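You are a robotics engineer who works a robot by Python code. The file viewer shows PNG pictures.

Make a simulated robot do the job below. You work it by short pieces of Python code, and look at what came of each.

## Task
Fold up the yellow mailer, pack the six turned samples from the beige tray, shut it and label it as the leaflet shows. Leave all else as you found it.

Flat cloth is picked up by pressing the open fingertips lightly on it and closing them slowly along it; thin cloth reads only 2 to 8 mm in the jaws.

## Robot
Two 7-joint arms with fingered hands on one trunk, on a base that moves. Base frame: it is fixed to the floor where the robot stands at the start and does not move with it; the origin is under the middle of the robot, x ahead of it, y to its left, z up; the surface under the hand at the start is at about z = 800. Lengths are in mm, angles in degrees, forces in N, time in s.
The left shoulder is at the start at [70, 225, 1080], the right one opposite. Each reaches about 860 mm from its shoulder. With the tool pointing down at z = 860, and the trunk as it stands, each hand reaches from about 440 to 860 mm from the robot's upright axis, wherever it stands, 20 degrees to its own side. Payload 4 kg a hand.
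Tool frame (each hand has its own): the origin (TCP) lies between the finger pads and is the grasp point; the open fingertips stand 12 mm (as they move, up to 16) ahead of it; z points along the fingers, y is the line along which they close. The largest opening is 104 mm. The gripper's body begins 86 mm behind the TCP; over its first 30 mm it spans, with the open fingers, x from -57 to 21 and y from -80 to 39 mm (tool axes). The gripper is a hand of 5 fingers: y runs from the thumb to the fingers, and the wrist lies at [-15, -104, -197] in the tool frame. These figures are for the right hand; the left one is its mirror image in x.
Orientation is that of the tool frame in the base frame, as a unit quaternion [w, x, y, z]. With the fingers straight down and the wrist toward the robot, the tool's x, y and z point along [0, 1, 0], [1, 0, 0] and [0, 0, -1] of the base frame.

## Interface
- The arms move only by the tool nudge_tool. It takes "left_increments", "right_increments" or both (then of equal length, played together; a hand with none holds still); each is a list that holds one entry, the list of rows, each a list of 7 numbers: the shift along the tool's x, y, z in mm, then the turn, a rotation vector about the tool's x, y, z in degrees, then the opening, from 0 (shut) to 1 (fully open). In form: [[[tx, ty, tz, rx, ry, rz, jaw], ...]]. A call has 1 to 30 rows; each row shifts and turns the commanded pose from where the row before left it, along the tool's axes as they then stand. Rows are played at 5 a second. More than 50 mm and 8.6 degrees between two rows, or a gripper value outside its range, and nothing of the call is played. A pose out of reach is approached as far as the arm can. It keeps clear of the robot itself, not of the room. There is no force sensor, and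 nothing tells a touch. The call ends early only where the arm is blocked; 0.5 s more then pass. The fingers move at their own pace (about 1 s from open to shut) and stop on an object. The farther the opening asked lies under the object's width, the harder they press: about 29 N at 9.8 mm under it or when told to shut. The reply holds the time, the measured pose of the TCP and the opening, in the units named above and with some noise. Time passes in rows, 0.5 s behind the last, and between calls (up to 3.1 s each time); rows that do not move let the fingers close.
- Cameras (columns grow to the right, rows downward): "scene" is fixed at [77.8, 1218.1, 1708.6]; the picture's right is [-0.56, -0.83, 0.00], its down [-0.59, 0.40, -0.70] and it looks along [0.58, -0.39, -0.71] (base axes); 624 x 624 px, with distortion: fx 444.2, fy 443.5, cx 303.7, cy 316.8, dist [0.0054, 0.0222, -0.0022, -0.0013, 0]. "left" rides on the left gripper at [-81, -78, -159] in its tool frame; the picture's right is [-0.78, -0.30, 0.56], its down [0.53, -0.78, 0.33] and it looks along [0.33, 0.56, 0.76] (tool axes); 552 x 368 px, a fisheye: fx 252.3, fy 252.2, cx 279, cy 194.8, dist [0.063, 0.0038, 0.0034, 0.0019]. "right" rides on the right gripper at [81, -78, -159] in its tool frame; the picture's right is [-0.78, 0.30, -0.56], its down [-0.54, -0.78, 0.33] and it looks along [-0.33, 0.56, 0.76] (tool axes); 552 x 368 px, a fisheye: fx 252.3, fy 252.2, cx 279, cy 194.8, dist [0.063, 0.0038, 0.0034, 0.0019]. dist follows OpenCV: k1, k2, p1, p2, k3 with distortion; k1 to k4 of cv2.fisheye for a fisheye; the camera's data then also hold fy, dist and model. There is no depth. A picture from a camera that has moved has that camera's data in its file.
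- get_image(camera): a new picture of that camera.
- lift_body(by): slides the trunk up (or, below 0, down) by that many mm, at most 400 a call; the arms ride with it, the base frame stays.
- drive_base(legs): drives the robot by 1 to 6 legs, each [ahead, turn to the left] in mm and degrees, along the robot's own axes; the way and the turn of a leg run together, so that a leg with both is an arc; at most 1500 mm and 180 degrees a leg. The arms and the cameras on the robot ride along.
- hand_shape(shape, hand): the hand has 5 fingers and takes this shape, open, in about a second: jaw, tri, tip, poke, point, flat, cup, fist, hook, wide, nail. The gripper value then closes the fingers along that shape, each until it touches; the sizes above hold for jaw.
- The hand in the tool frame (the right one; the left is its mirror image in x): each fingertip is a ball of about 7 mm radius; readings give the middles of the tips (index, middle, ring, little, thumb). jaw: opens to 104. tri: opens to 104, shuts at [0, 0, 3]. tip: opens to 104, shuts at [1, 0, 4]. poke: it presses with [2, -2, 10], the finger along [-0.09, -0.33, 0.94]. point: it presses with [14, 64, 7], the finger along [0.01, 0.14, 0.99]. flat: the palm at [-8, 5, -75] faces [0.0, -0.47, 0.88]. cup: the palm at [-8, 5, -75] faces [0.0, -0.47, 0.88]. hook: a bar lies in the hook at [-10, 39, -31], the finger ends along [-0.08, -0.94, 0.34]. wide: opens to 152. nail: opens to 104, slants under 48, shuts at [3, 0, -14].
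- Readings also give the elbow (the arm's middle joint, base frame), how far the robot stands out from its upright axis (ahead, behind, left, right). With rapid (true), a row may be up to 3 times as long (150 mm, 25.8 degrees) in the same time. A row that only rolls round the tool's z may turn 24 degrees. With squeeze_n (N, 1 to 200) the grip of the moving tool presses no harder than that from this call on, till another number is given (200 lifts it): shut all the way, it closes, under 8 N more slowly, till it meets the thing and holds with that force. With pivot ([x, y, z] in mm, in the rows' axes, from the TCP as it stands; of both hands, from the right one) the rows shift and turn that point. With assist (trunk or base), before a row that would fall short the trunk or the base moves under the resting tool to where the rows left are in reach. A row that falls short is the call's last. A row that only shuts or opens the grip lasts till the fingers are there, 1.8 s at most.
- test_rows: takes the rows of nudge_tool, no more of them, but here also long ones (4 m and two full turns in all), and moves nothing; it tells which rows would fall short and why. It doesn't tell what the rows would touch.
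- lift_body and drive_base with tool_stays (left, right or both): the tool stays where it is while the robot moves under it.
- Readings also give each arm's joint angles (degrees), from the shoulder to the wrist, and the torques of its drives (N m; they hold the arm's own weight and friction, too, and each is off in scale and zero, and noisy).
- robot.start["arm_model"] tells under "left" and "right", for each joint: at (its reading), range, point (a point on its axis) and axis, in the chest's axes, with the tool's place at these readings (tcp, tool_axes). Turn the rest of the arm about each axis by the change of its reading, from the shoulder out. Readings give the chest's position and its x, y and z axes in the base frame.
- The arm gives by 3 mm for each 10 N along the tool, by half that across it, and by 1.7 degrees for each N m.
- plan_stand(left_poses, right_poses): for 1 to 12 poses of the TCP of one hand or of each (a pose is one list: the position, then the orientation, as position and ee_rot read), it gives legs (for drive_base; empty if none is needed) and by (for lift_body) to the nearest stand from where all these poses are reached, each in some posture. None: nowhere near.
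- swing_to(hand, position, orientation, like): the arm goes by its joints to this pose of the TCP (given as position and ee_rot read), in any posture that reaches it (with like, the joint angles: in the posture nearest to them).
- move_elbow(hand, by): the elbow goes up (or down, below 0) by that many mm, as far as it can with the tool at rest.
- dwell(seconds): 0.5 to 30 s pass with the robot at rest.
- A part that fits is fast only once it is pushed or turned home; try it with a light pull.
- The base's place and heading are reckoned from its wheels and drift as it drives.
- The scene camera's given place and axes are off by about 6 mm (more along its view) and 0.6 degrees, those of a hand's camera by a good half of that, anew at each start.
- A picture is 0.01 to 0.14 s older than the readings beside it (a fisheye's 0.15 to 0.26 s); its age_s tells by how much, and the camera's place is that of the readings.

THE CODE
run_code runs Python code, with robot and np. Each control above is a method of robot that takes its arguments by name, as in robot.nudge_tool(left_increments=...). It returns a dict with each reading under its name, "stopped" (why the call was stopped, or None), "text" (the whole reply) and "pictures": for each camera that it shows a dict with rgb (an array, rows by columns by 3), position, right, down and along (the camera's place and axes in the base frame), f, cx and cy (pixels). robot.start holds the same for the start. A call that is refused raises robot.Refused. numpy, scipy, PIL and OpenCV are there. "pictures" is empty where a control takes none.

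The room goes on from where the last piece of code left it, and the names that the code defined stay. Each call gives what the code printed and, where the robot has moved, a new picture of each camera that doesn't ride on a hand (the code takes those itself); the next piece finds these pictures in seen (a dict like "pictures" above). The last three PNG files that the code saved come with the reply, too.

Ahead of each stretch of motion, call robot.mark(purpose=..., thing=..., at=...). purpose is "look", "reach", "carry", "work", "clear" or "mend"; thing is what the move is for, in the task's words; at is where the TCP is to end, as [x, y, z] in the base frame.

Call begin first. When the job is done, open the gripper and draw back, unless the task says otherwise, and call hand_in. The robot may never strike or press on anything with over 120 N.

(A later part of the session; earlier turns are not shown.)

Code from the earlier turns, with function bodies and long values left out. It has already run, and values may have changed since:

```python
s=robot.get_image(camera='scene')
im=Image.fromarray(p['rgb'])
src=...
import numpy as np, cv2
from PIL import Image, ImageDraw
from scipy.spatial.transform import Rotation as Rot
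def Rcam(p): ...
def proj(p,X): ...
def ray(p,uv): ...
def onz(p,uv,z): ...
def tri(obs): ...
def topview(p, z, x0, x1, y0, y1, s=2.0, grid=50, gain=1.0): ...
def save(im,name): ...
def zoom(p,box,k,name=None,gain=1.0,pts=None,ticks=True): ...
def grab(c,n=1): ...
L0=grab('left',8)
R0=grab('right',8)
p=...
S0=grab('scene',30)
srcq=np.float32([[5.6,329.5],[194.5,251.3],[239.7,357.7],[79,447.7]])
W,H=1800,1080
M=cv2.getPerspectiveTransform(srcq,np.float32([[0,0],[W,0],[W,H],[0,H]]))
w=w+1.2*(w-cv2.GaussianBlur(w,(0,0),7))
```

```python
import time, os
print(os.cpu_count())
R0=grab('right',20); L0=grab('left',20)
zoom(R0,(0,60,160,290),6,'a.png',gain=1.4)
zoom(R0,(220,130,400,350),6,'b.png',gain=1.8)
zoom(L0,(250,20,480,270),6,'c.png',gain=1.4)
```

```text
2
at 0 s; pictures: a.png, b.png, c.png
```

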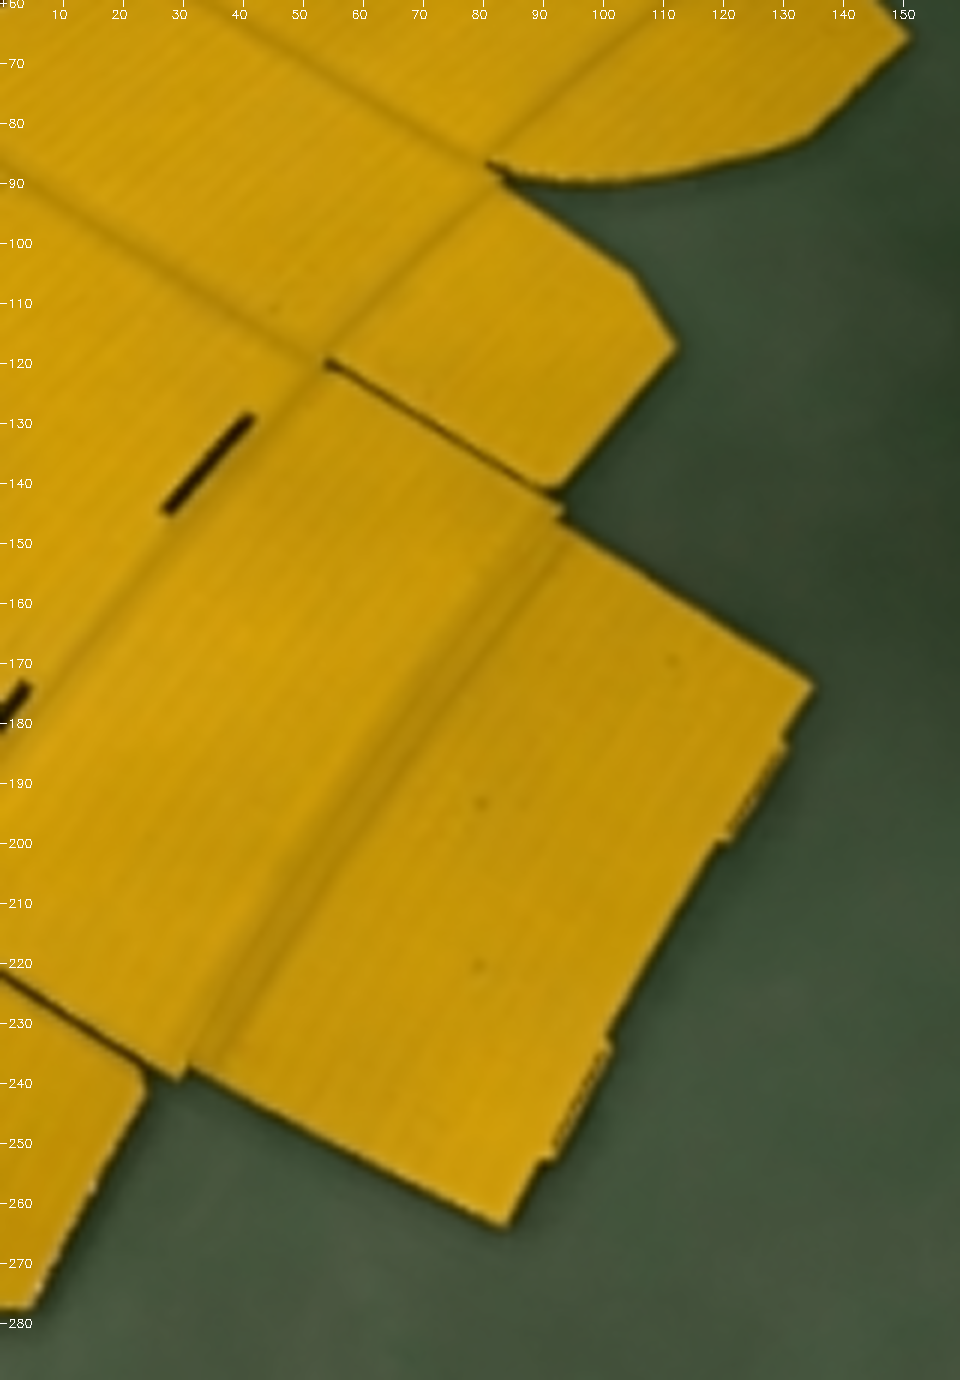

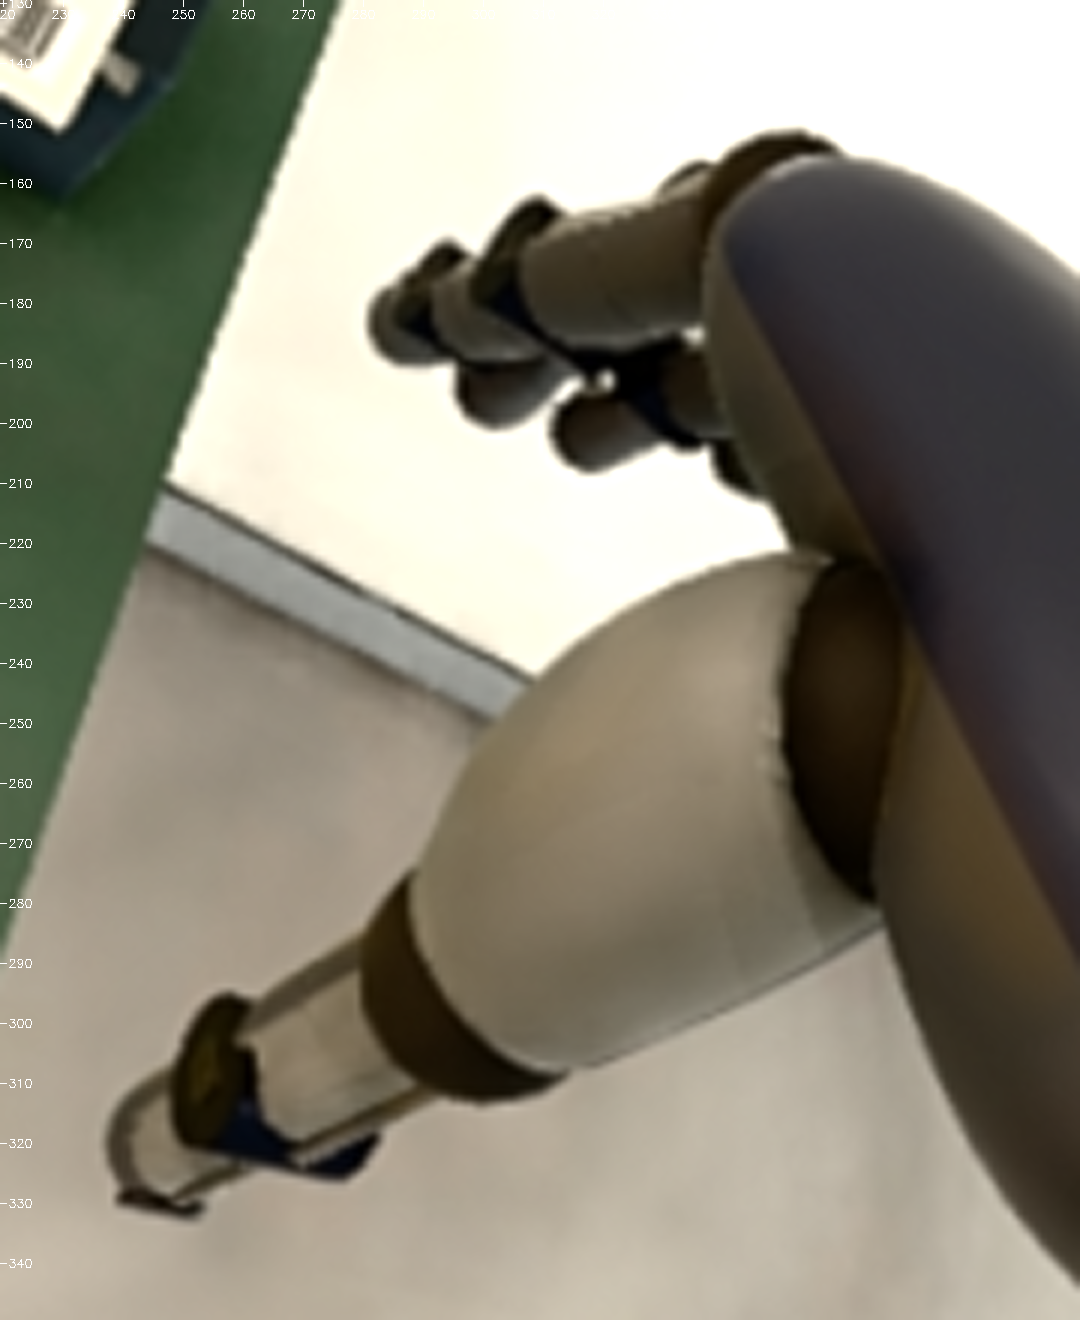

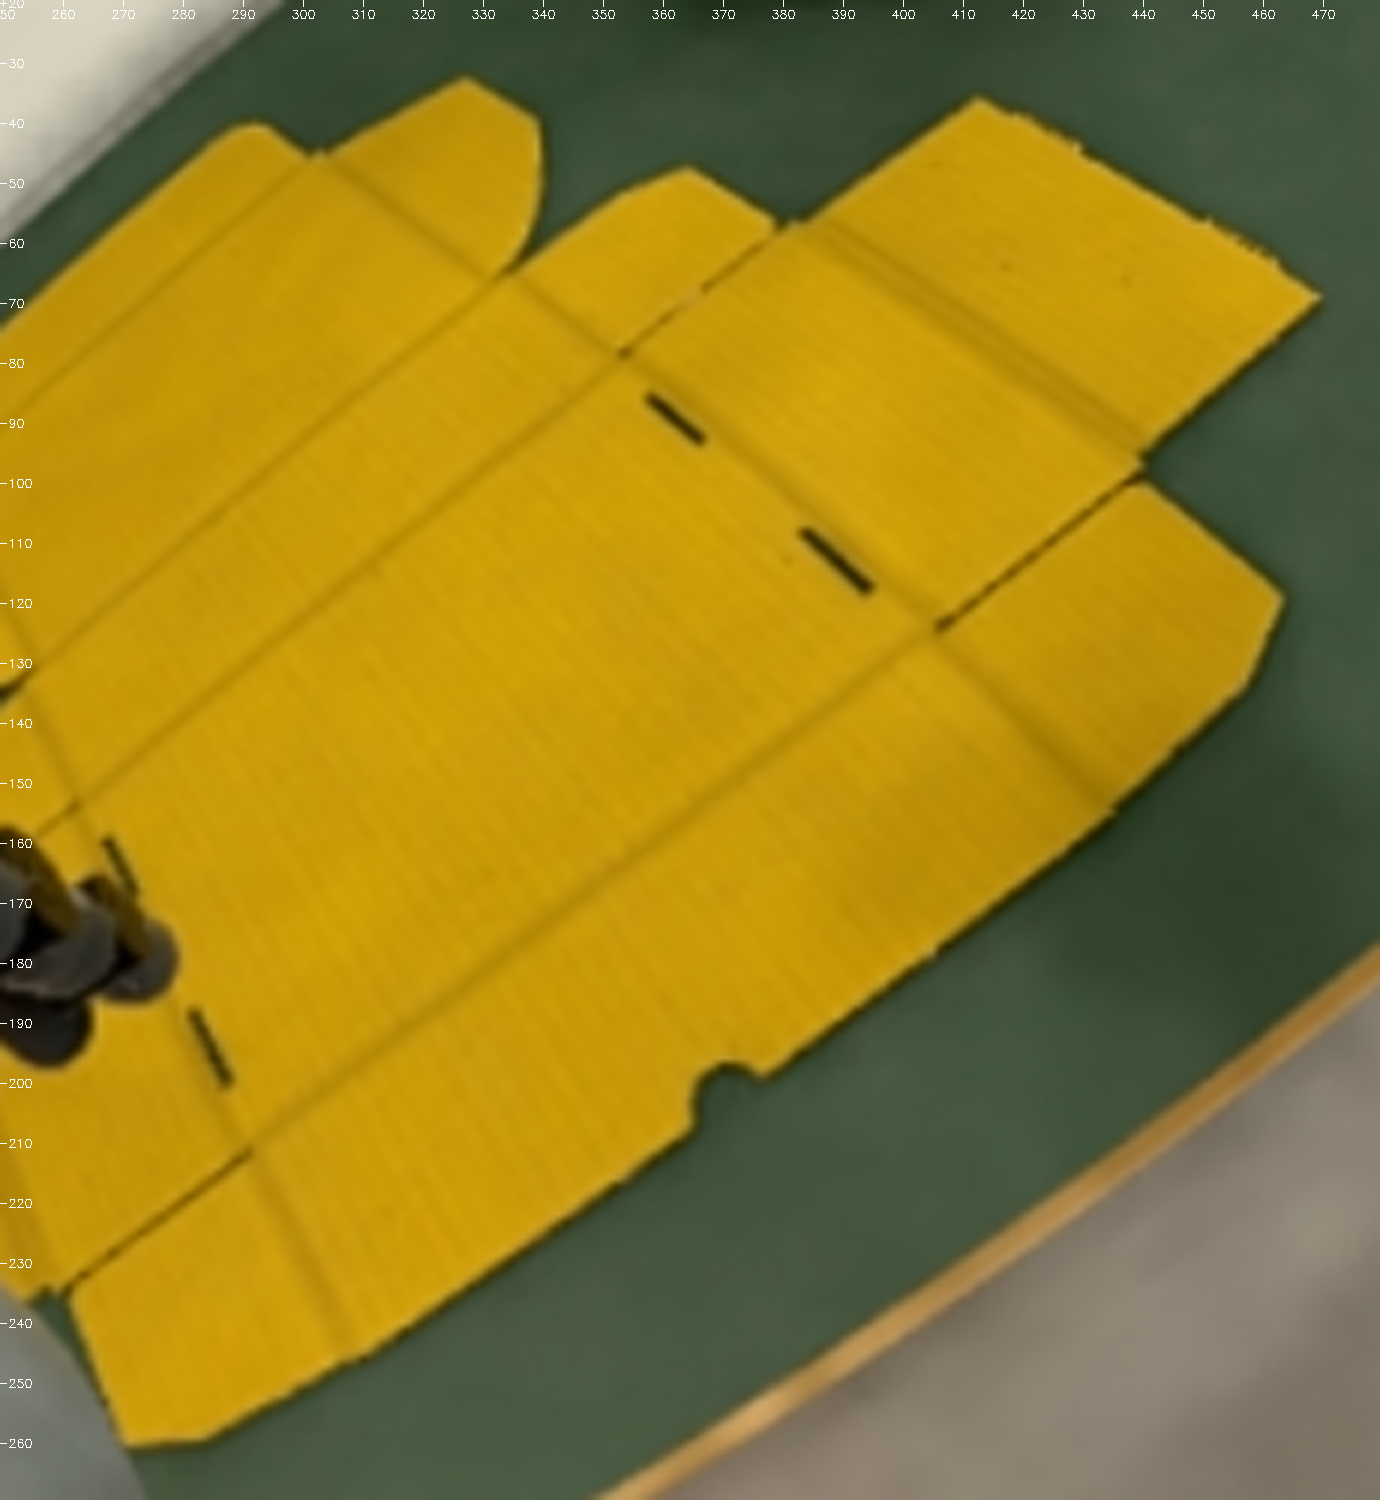

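```python
src2=r'''
def frame(x,y,z,deg):
    T=np.eye(4); T[:3,:3]=Rot.from_euler('z',deg,degrees=True).as_matrix(); T[:3,3]=[x,y,z]; return T
def tf(T,X): return np.asarray(X,float)@T[:3,:3].T+T[:3,3]
def planeview(p,T,x0,x1,y0,y1,s=2.0,grid=20,gain=1.4,z=0):
    H=int((x1-x0)*s); W=int((y1-y0)*s)
    xs=x1-(np.arange(H)+.5)/s; ys=y1-(np.arange(W)+.5)/s
    Xg,Yg=np.meshgrid(xs,ys,indexing='ij')
    uv=proj(p,tf(T,np.c_[Xg.ravel(),Yg.ravel(),np.full(Xg.size,z)])).reshape(H,W,2).astype(np.float32)
    im=cv2.remap(np.asarray(p['rgb'],np.float32),uv[...,0],uv[...,1],cv2.INTER_CUBIC)
    im=np.clip(im*gain,0,255).astype(np.uint8)
    if grid:
        for x in range(int(np.ceil(x0/grid)*grid),int(x1)+1,grid):
            v=int((x1-x)*s); cv2.putText(im,str(x),(2,v+4),0,0.4,(255,255,255),1)
            for y in range(int(np.ceil(y0/grid)*grid),int(y1)+1,grid):
                u=int((y1-y)*s); cv2.drawMarker(im,(u,v),(0,120,255),cv2.MARKER_CROSS,5,1)
        for y in range(int(np.ceil(y0/grid)*grid),int(y1)+1,grid):
            u=int((y1-y)*s); cv2.putText(im,str(y),(u-12,12),0,0.4,(255,255,255),1)
    return im
'''
open('u.py','a').write(src2); exec(src2)
save(planeview(L0,frame(583,461,802,3.8),-180,420,-320,240,2.7),'a.png')
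save(planeview(R0,frame(576,466,802,3.6),-140,420,-320,60,3),'b.png')
save(planeview(S0,frame(573,452,802,3.7),-180,420,-320,320,2.5),'c.png')
```

```text
at 0 s; pictures: a.png, b.png, c.png
```

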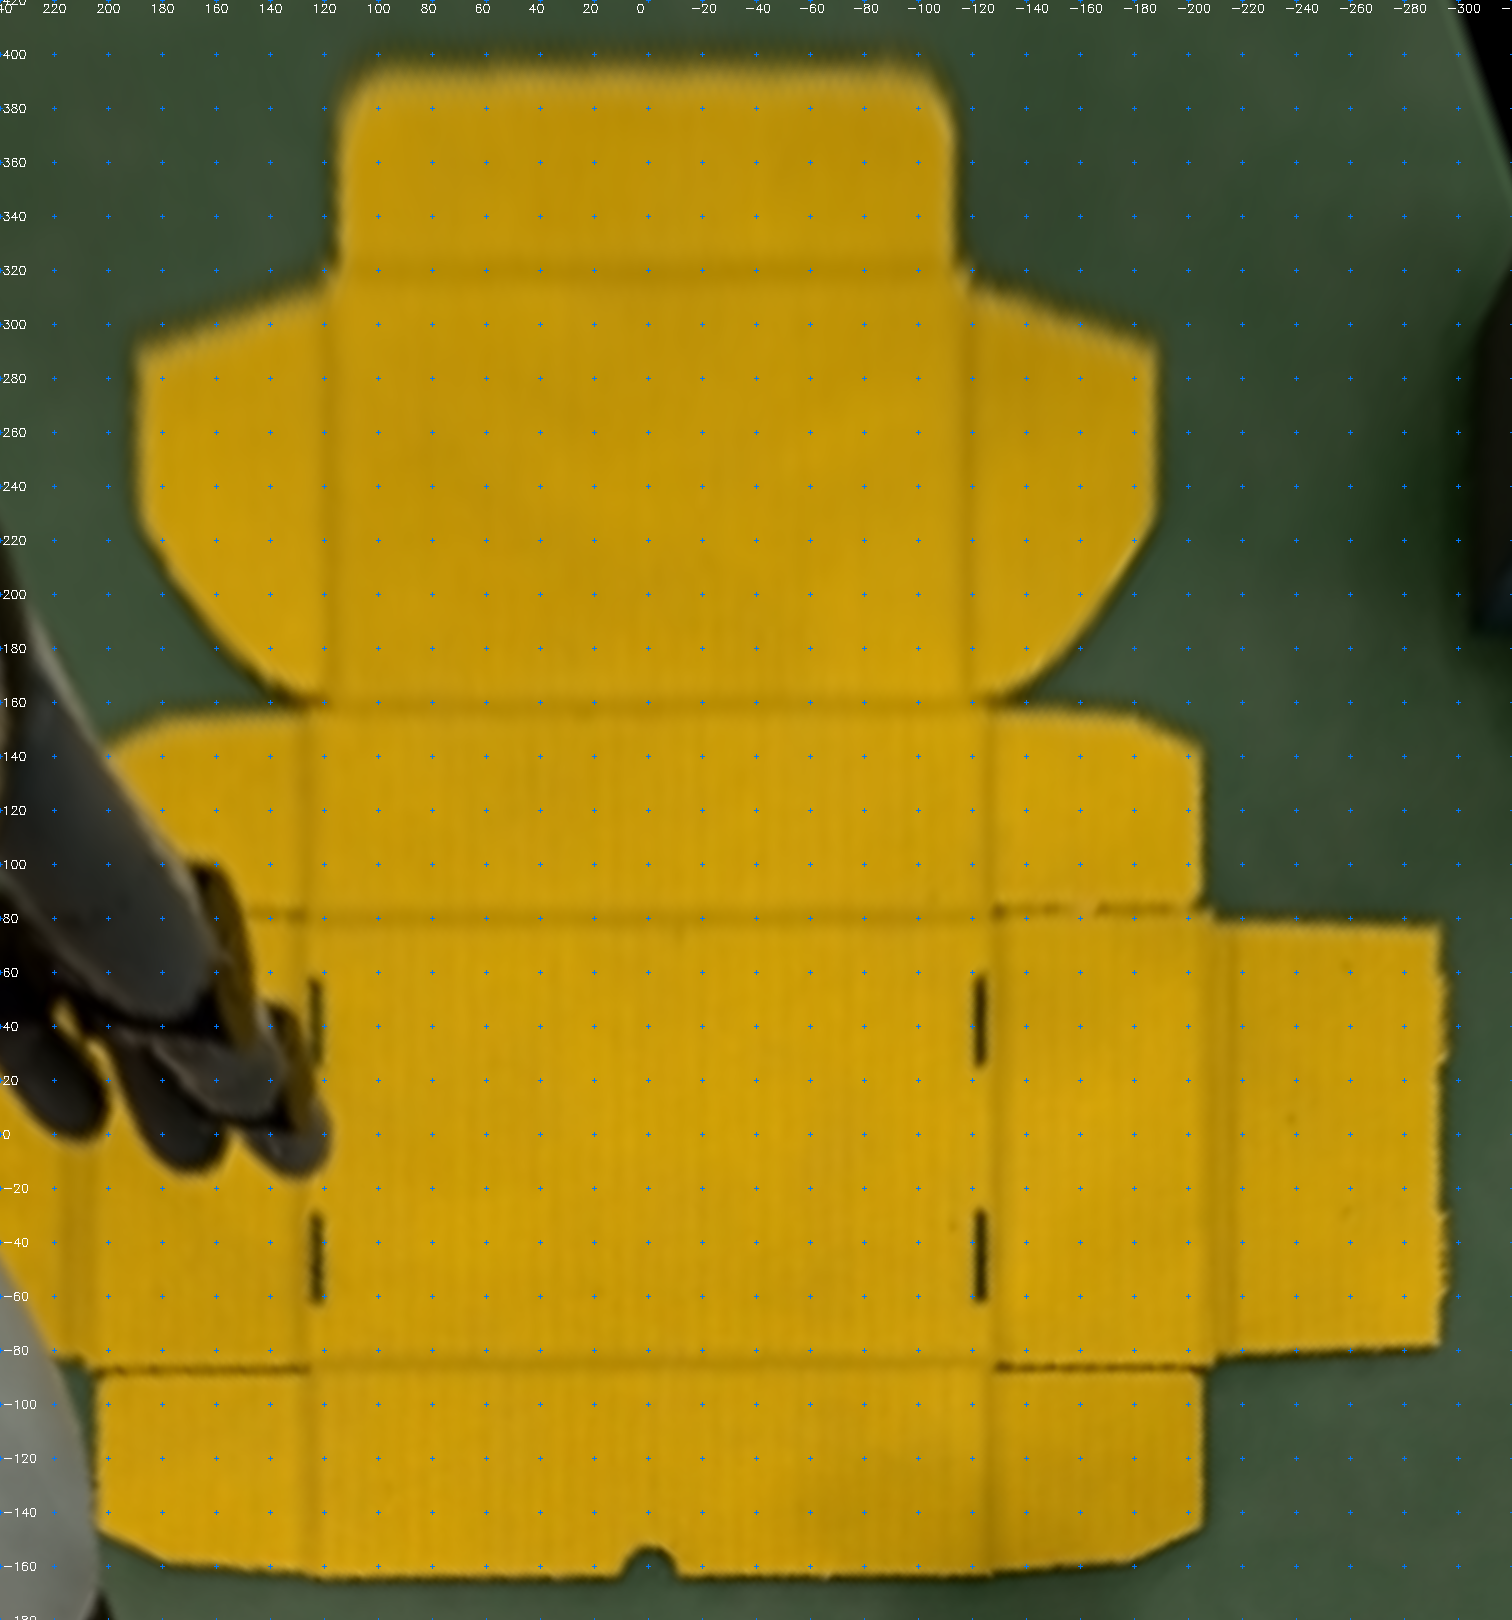

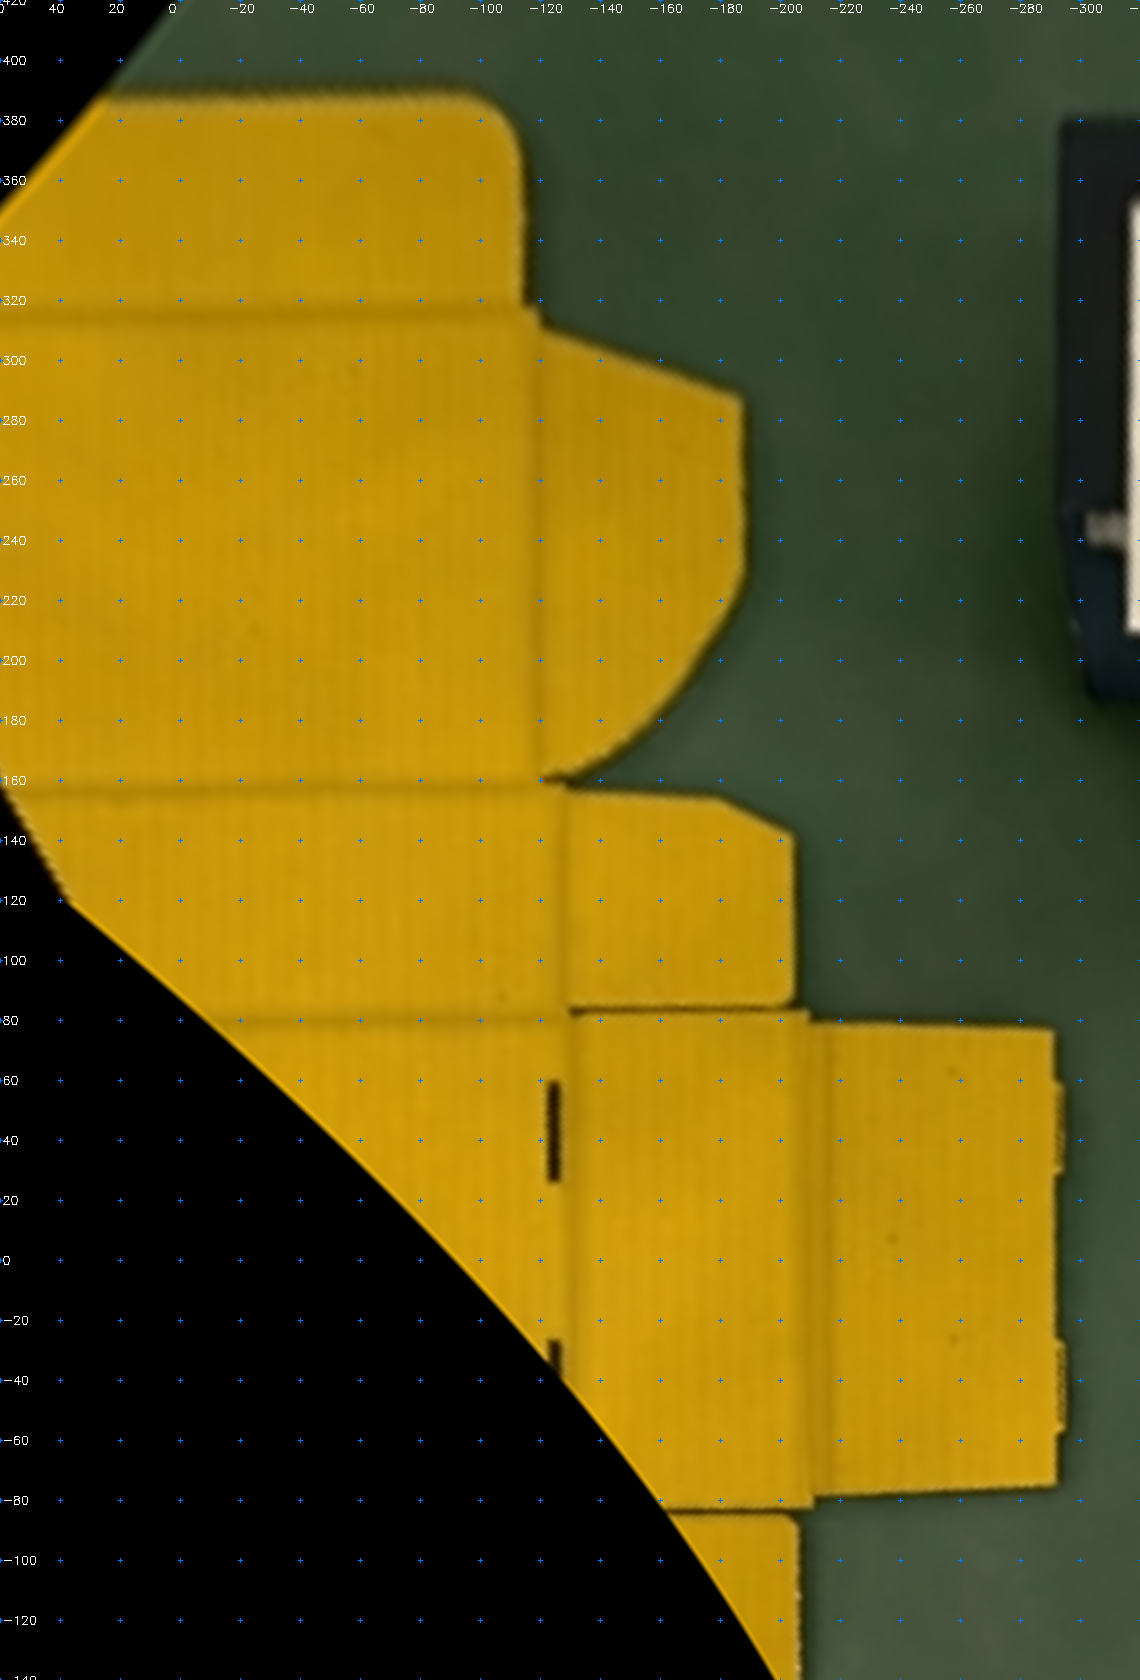

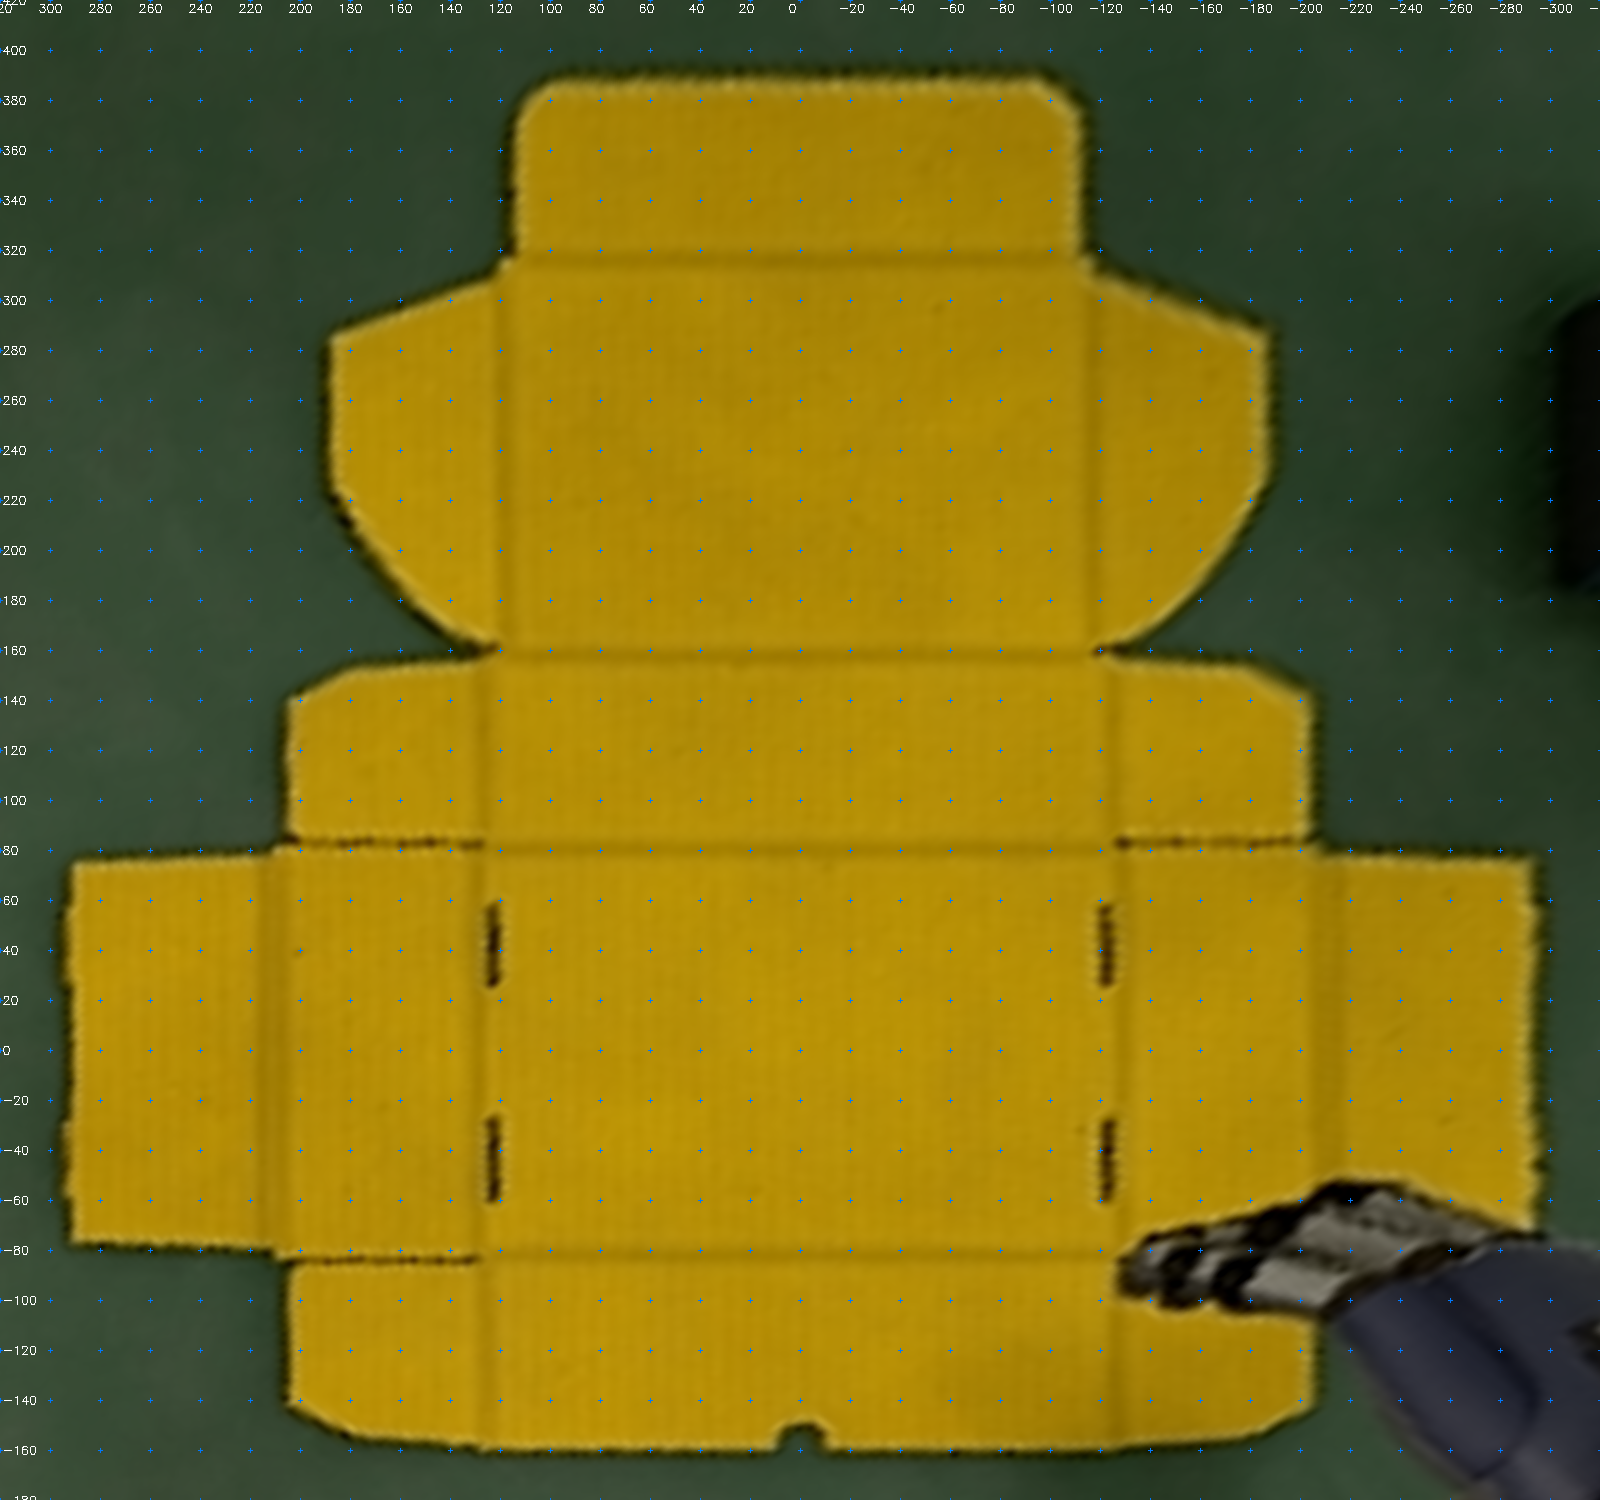

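```python
src3=r'''
from scipy.optimize import least_squares
def rv(v,deg=True): return Rot.from_rotvec(np.radians(v) if deg else v).as_matrix()
def Rx(a): return rv(np.array([a,0,0.]))
def Ry(a): return rv(np.array([0,a,0.]))
def Rz(a): return rv(np.array([0,0,a*1.]))
RD=np.array([[0,1,0],[1,0,0],[0,0,-1.]])   # columns tool x,y,z
def ori(yaw=0,pitch=0,roll=0):
    # yaw about up; pitch>0: fingers point forward (wrist sinks); roll about the heading axis (>0: fingers point to the left)
    return Rz(yaw)@Rx(roll)@Ry(-pitch)@RD
def q2R(q): return Rot.from_quat([q[1],q[2],q[3],q[0]]).as_matrix()
def R2q(R):
    q=Rot.from_matrix(R).as_quat(); return [q[3],q[0],q[1],q[2]]
def _rod(a,t):
    K=np.array([[0,-a[2],a[1]],[a[2],0,-a[0]],[-a[1],a[0],0]]); return np.eye(3)+np.sin(t)*K+(1-np.cos(t))*K@K
class Arm:
    def __init__(s,m):
        s.at=np.array(m['at']); s.rng=np.array(m['range']); s.pt=np.array(m['point']); s.ax=np.array(m['axis']); s.ax/=np.linalg.norm(s.ax,axis=1)[:,None]
        s.tcp=np.array(m['tcp']); s.R=Rot.from_matrix(np.array(m['tool_axes']).T).as_matrix()
    def fk(s,q,full=False):
        R=np.eye(3); t=np.zeros(3); P=[];A=[]
        for i in range(7):
            P.append(R@s.pt[i]+t); A.append(R@s.ax[i])
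            Ri=_rod(s.ax[i],np.radians(q[i]-s.at[i])); t=t+R@(s.pt[i]-Ri@s.pt[i]); R=R@Ri
        p=R@s.tcp+t
        if full: return p,R@s.R,np.array(P),np.array(A)
        return p,R@s.R
    def jac(s,q):
        p,R,P,A=s.fk(q,True); return np.vstack([np.cross(A,p-P).T,A.T])
    def ik(s,p,R,q0,it=80,mid=0.03):
        q=np.array(q0,float); c=s.rng.mean(1); h=(s.rng[:,1]-s.rng[:,0])/2
        for k in range(it):
            pp,RR,P,A=s.fk(q,True)
            e=np.r_[(p-pp)/300,Rot.from_matrix(R@RR.T).as_rotvec()]
            J=np.vstack([np.cross(A,pp-P).T/300,A.T])
            Ji=J.T@np.linalg.inv(J@J.T+1e-4*np.eye(6))
            u=(q-c)/h; g=-mid*u**5*8*(k<it-10)
            dq=Ji@e+(np.eye(7)-Ji@J)@g
            n=np.abs(dq).max()
            if n>0.3: dq*=0.3/n
            q=np.clip(q+np.degrees(dq),s.rng[:,0]+1,s.rng[:,1]-1)
        pp,RR,P,A=s.fk(q,True)
        return q,np.linalg.norm(p-pp)+300*np.linalg.norm(Rot.from_matrix(R@RR.T).as_rotvec()),P[3]
'''
open('u.py','a').write(src3); exec(src3)
ARM={h:Arm(robot.start['arm_model'][h]) for h in ['left','right']}
for h in ARM:
    p,R,P,A=ARM[h].fk(ARM[h].at,True); print(h,np.linalg.norm(P[3]-P[1]),np.linalg.norm(P[5]-P[3]),R.T@(P[5]-p),R.T@A[6])
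poses={'hold L':('left',(0,50,5),ori(-50)),'hold R':('right',(0,-50,5),ori(50)),
'front nail':('right',(-145,-50,5),ori(0)),'front nail30':('right',(-145,-50,5),ori(30)),'front over':('right',(-30,-50,60),ori(20)),
'lid nail':('right',(295,-140,5),ori(0)),'lid nail20':('right',(295,-140,5),ori(-15)),'lid up':('right',(60,-140,230),ori(0)),'lid over':('right',(-80,-140,180),ori(0)),
'ear nail':('right',(130,-190,5),ori(90)),'under':('right',(130,-110,10),ori(80,45)),
'side nail':('right',(0,-275,5),ori(90)),'side nail60':('right',(0,-275,5),ori(60)),'side up':('right',(0,-110,150),ori(90)),'side in':('right',(0,-120,30),ori(90)),
'white':('left',(-72,714,15),ori(40)),'gold':('left',(72,650,15),ori(30)),'copper':('left',(-133,545,15),ori(30)),'drop':('left',(0,40,15),ori(-30)),
'label':('right',(210,-367,95),ori(0,75)),'labelput':('right',(-50,-20,90),ori(0,65))}
seed={'left':[40,40,0,80,60,-40,0],'right':[40,40,0,80,-60,40,0]}
for D,dz in [(440,0),(440,150),(480,0),(480,100),(480,200),(540,0),(540,100)]:
    print('D',D,'dz',dz)
    out=[]
    for n,(h,p,R) in poses.items():
        pc=np.array(p)+[D,0,800-1080-dz]
        best=None
        for sd in [seed[h],ARM[h].at]:
            q,e,el=ARM[h].ik(pc,R,sd,it=50)
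            mg=np.min(np.minimum(q-ARM[h].rng[:,0],ARM[h].rng[:,1]-q))
            sc=e*10-mg
            if best is None or sc<best[0]: best=(sc,e,mg,el[2]+280+dz)
        out.append('%s:e%.0f m%.0f z%.0f'%(n,*best[1:]))
    print('  '+' | '.join(out))
print(onz(S0,[[492,437]],0))
```

```text
left 330.6150934243626 310.67090304693807 [  14.91973097 -104.46053806 -197.31940507] [-2.01439184e-05 -6.01838404e-01 -7.98617890e-01]
right 330.69578164833007 310.5481927173301 [ -15.05011957 -104.38178683 -197.2134541 ] [-1.99115703e-05  6.01806422e-01  7.98641991e-01]
D 440 dz 0
  hold L:e0 m20 z120 | hold R:e0 m20 z173 | front nail:e54 m1 z-27 | front nail30:e106 m1 z116 | front over:e0 m8 z218 | lid nail:e0 m44 z266 | lid nail20:e0 m41 z269 | lid up:e0 m26 z395 | lid over:e44 m1 z383 | ear nail:e0 m42 z201 | under:e0 m59 z105 | side nail:e0 m39 z203 | side nail60:e0 m27 z248 | side up:e0 m23 z286 | side in:e0 m28 z184 | white:e0 m40 z110 | gold:e0 m51 z173 | copper:e0 m17 z57 | drop:e0 m16 z146 | label:e0 m43 z-23 | labelput:e0 m11 z-43
D 440 dz 150
  hold L:e0 m33 z161 | hold R:e0 m33 z226 | front nail:e0 m13 z115 | front nail30:e0 m11 z150 | front over:e0 m18 z173 | lid nail:e0 m37 z333 | lid nail20:e0 m33 z333 | lid up:e0 m19 z372 | lid over:e80 m1 z318 | ear nail:e0 m49 z276 | under:e0 m45 z204 | side nail:e0 m52 z288 | side nail60:e0 m41 z332 | side up:e0 m28 z307 | side in:e0 m41 z242 | white:e0 m52 z178 | gold:e0 m63 z241 | copper:e0 m30 z136 | drop:e0 m29 z147 | label:e0 m35 z116 | labelput:e0 m19 z144
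D 480 dz 0
  hold L:e0 m28 z123 | hold R:e0 m28 z183 | front nail:e3 m1 z-37 | front nail30:e34 m1 z128 | front over:e0 m15 z208 | lid nail:e0 m34 z183 | lid nail20:e0 m33 z258 | lid up:e0 m34 z391 | lid over:e0 m4 z366 | ear nail:e0 m40 z206 | under:e0 m54 z111 | side nail:e0 m41 z203 | side nail60:e0 m36 z252 | side up:e0 m28 z286 | side in:e0 m33 z193 | white:e0 m44 z134 | gold:e0 m51 z171 | copper:e0 m21 z73 | drop:e0 m24 z144 | label:e0 m42 z-15 | labelput:e0 m14 z-47
D 480 dz 100
  hold L:e0 m35 z145 | hold R:e0 m35 z216 | front nail:e0 m10 z53 | front nail30:e0 m8 z120 | front over:e0 m20 z182 | lid nail:e0 m26 z296 | lid nail20:e0 m23 z297 | lid up:e0 m28 z437 | lid over:e11 m1 z356 | ear nail:e0 m44 z256 | under:e0 m42 z180 | side nail:e0 m48 z258 | side nail60:e0 m43 z306 | side up:e0 m31 z305 | side in:e0 m41 z229 | white:e0 m55 z197 | gold:e0 m59 z215 | copper:e0 m28 z109 | drop:e0 m31 z144 | label:e0 m36 z76 | labelput:e0 m8 z104
D 480 dz 200
  hold L:e0 m48 z200 | hold R:e0 m48 z265 | front nail:e0 m25 z160 | front nail30:e0 m23 z197 | front over:e0 m30 z211 | lid nail:e32 m1 z332 | lid nail20:e32 m1 z352 | lid up:e0 m29 z476 | lid over:e0 m4 z270 | ear nail:e0 m31 z316 | under:e27 m1 z273 | side nail:e0 m53 z313 | side nail60:e0 m55 z356 | side up:e0 m37 z336 | side in:e0 m51 z282 | white:e0 m61 z229 | gold:e0 m43 z268 | copper:e0 m40 z179 | drop:e0 m43 z188 | label:e0 m35 z190 | labelput:e0 m19 z171
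D 540 dz 0
  hold L:e0 m41 z128 | hold R:e0 m41 z197 | front nail:e0 m9 z315 | front nail30:e0 m8 z137 | front over:e0 m27 z200 | lid nail:e51 m18 z216 | lid nail20:e40 m4 z242 | lid up:e0 m37 z386 | lid over:e0 m15 z341 | ear nail:e0 m32 z220 | under:e0 m34 z136 | side nail:e0 m39 z207 | side nail60:e0 m49 z251 | side up:e0 m36 z288 | side in:e0 m41 z203 | white:e0 m52 z180 | gold:e0 m50 z171 | copper:e0 m28 z107 | drop:e0 m36 z142 | label:e0 m40 z8 | labelput:e0 m21 z-46
D 540 dz 100
  hold L:e0 m48 z159 | hold R:e0 m48 z233 | front nail:e0 m18 z53 | front nail30:e0 m17 z143 | front over:e0 m31 z197 | lid nail:e73 m2 z286 | lid nail20:e62 m1 z301 | lid up:e0 m42 z435 | lid over:e0 m11 z333 | ear nail:e5 m14 z279 | under:e26 m18 z250 | side nail:e0 m44 z258 | side nail60:e0 m56 z301 | side up:e0 m39 z315 | side in:e0 m49 z244 | white:e0 m61 z223 | gold:e0 m40 z227 | copper:e0 m35 z131 | drop:e0 m43 z159 | label:e0 m36 z106 | labelput:e0 m3 z90
[[428.12769067  11.45791805   0.        ]]
at 0 s; pictures: none, as the robot has not moved
```

```python
def show(r,keys=('position','gripper_width')):
    s='t=%.1f stopped=%s'%(r['clock'],r['stopped'])
    for h in ['left','right']:
        s+='\n %s p=%s w=%s el=%s q=%s'%(h,r[h+'_position'],r[h+'_gripper_width'],r[h+'_elbow'],r[h+'_joint angles'])
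    print(s)
robot.mark(purpose='reach',thing='yellow mailer',at=[400,660,1170])
r=robot.lift_body(by=150); print(r['text'])
d=np.array([96-0.6,431.]); th=np.degrees(np.arctan2(d[1],d[0]))
r=robot.drive_base(legs=[[0,th+0.1],[float(np.linalg.norm(d)),0],[0,3.7-th]]); print(r['text'])
last=r
S1=grab('scene',10); L1=grab('left',10); R1=grab('right',10)
zoom(L1,(0,0,552,368),2,'a.png',1.4); zoom(R1,(0,0,552,368),2,'b.png',1.4)
```

```text
clock: 2.4
left_position: [338.4, 509.3, 1169.4]
left_ee_rot: [0.0, 0.708, 0.706, -0.001]
left_gripper_width: 103.3
left_shape: jaw
left_fingertips: [[-6.5, 57.3, 3.3], [10.8, 59.4, 3.7], [27.7, 59.6, -0.6], [42.4, 56.8, -18.8], [-0.3, -58.6, 1.9]]
left_joint angles: [-2.7, 64.2, 59.1, 117.2, 79.0, -112.9, 5.0]
left_joint torques: [5.47, 16.06, 4.05, 1.5, 0.07, 0.73, 0.1]
left_elbow: [75.8, 531.5, 1101.0]
right_position: [594.0, 27.1, 1170.9]
right_ee_rot: [0.0, 0.706, 0.708, 0.0]
right_gripper_width: 103.8
right_shape: jaw
right_fingertips: [[6.3, 58.1, 3.2], [-11.3, 59.0, 4.3], [-27.7, 58.9, 0.0], [-42.5, 57.0, -18.9], [0.4, -59.1, 1.6]]
right_joint angles: [101.6, 11.7, -80.5, 84.2, -115.1, 91.2, -109.9]
right_joint torques: [11.82, 2.04, 7.58, -1.25, -0.51, -0.24, 0.01]
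right_elbow: [389.9, -272.8, 1298.1]
trunk travel left (down, up): [-725.0, 215.0]
robot x, y, heading: [0.6, 0.0, -0.1]
stands out: [670.0, 270.0, 595.0, 339.0]
chest position: [1.1, 0.3, 1228.3]
chest axes: [[1.0, 0.0, -0.0005], [0.0, 1.0, -0.0003], [0.0005, 0.0003, 1.0]]
clock: 11.8
left_position: [400.9, 951.2, 1168.9]
left_ee_rot: [0.0, 0.687, 0.727, 0.0]
left_gripper_width: 103.3
left_shape: jaw
left_fingertips: [[-6.5, 57.3, 3.3], [10.8, 59.4, 3.7], [27.7, 59.6, -0.6], [42.4, 56.8, -18.8], [-0.3, -58.6, 1.9]]
left_joint angles: [-2.6, 64.3, 59.0, 117.2, 79.1, -113.0, 5.1]
left_joint torques: [4.78, 14.99, 4.05, 1.59, -0.06, 0.81, 0.07]
left_elbow: [136.1, 958.3, 1099.5]
right_position: [682.3, 485.9, 1172.3]
right_ee_rot: [0.001, 0.687, 0.727, 0.0]
right_gripper_width: 103.8
right_shape: jaw
right_fingertips: [[6.3, 58.1, 3.2], [-11.3, 59.0, 4.3], [-27.7, 58.9, 0.0], [-42.5, 57.0, -18.9], [0.4, -59.1, 1.6]]
right_joint angles: [101.6, 11.8, -80.5, 84.1, -115.0, 91.1, -110.0]
right_joint torques: [11.7, 2.24, 7.19, -1.25, -0.58, -0.25, 0.04]
right_elbow: [495.2, 174.0, 1297.7]
trunk travel left (down, up): [-723.0, 217.0]
robot x, y, heading: [91.8, 422.4, 3.4]
stands out: [670.0, 270.0, 595.0, 339.0]
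chest position: [91.5, 424.5, 1227.3]
chest axes: [[0.9984, 0.056, 0.0], [-0.056, 0.9984, -0.0006], [0.0, 0.0006, 1.0]]
at 12 s; pictures: scene, a.png, b.png
```

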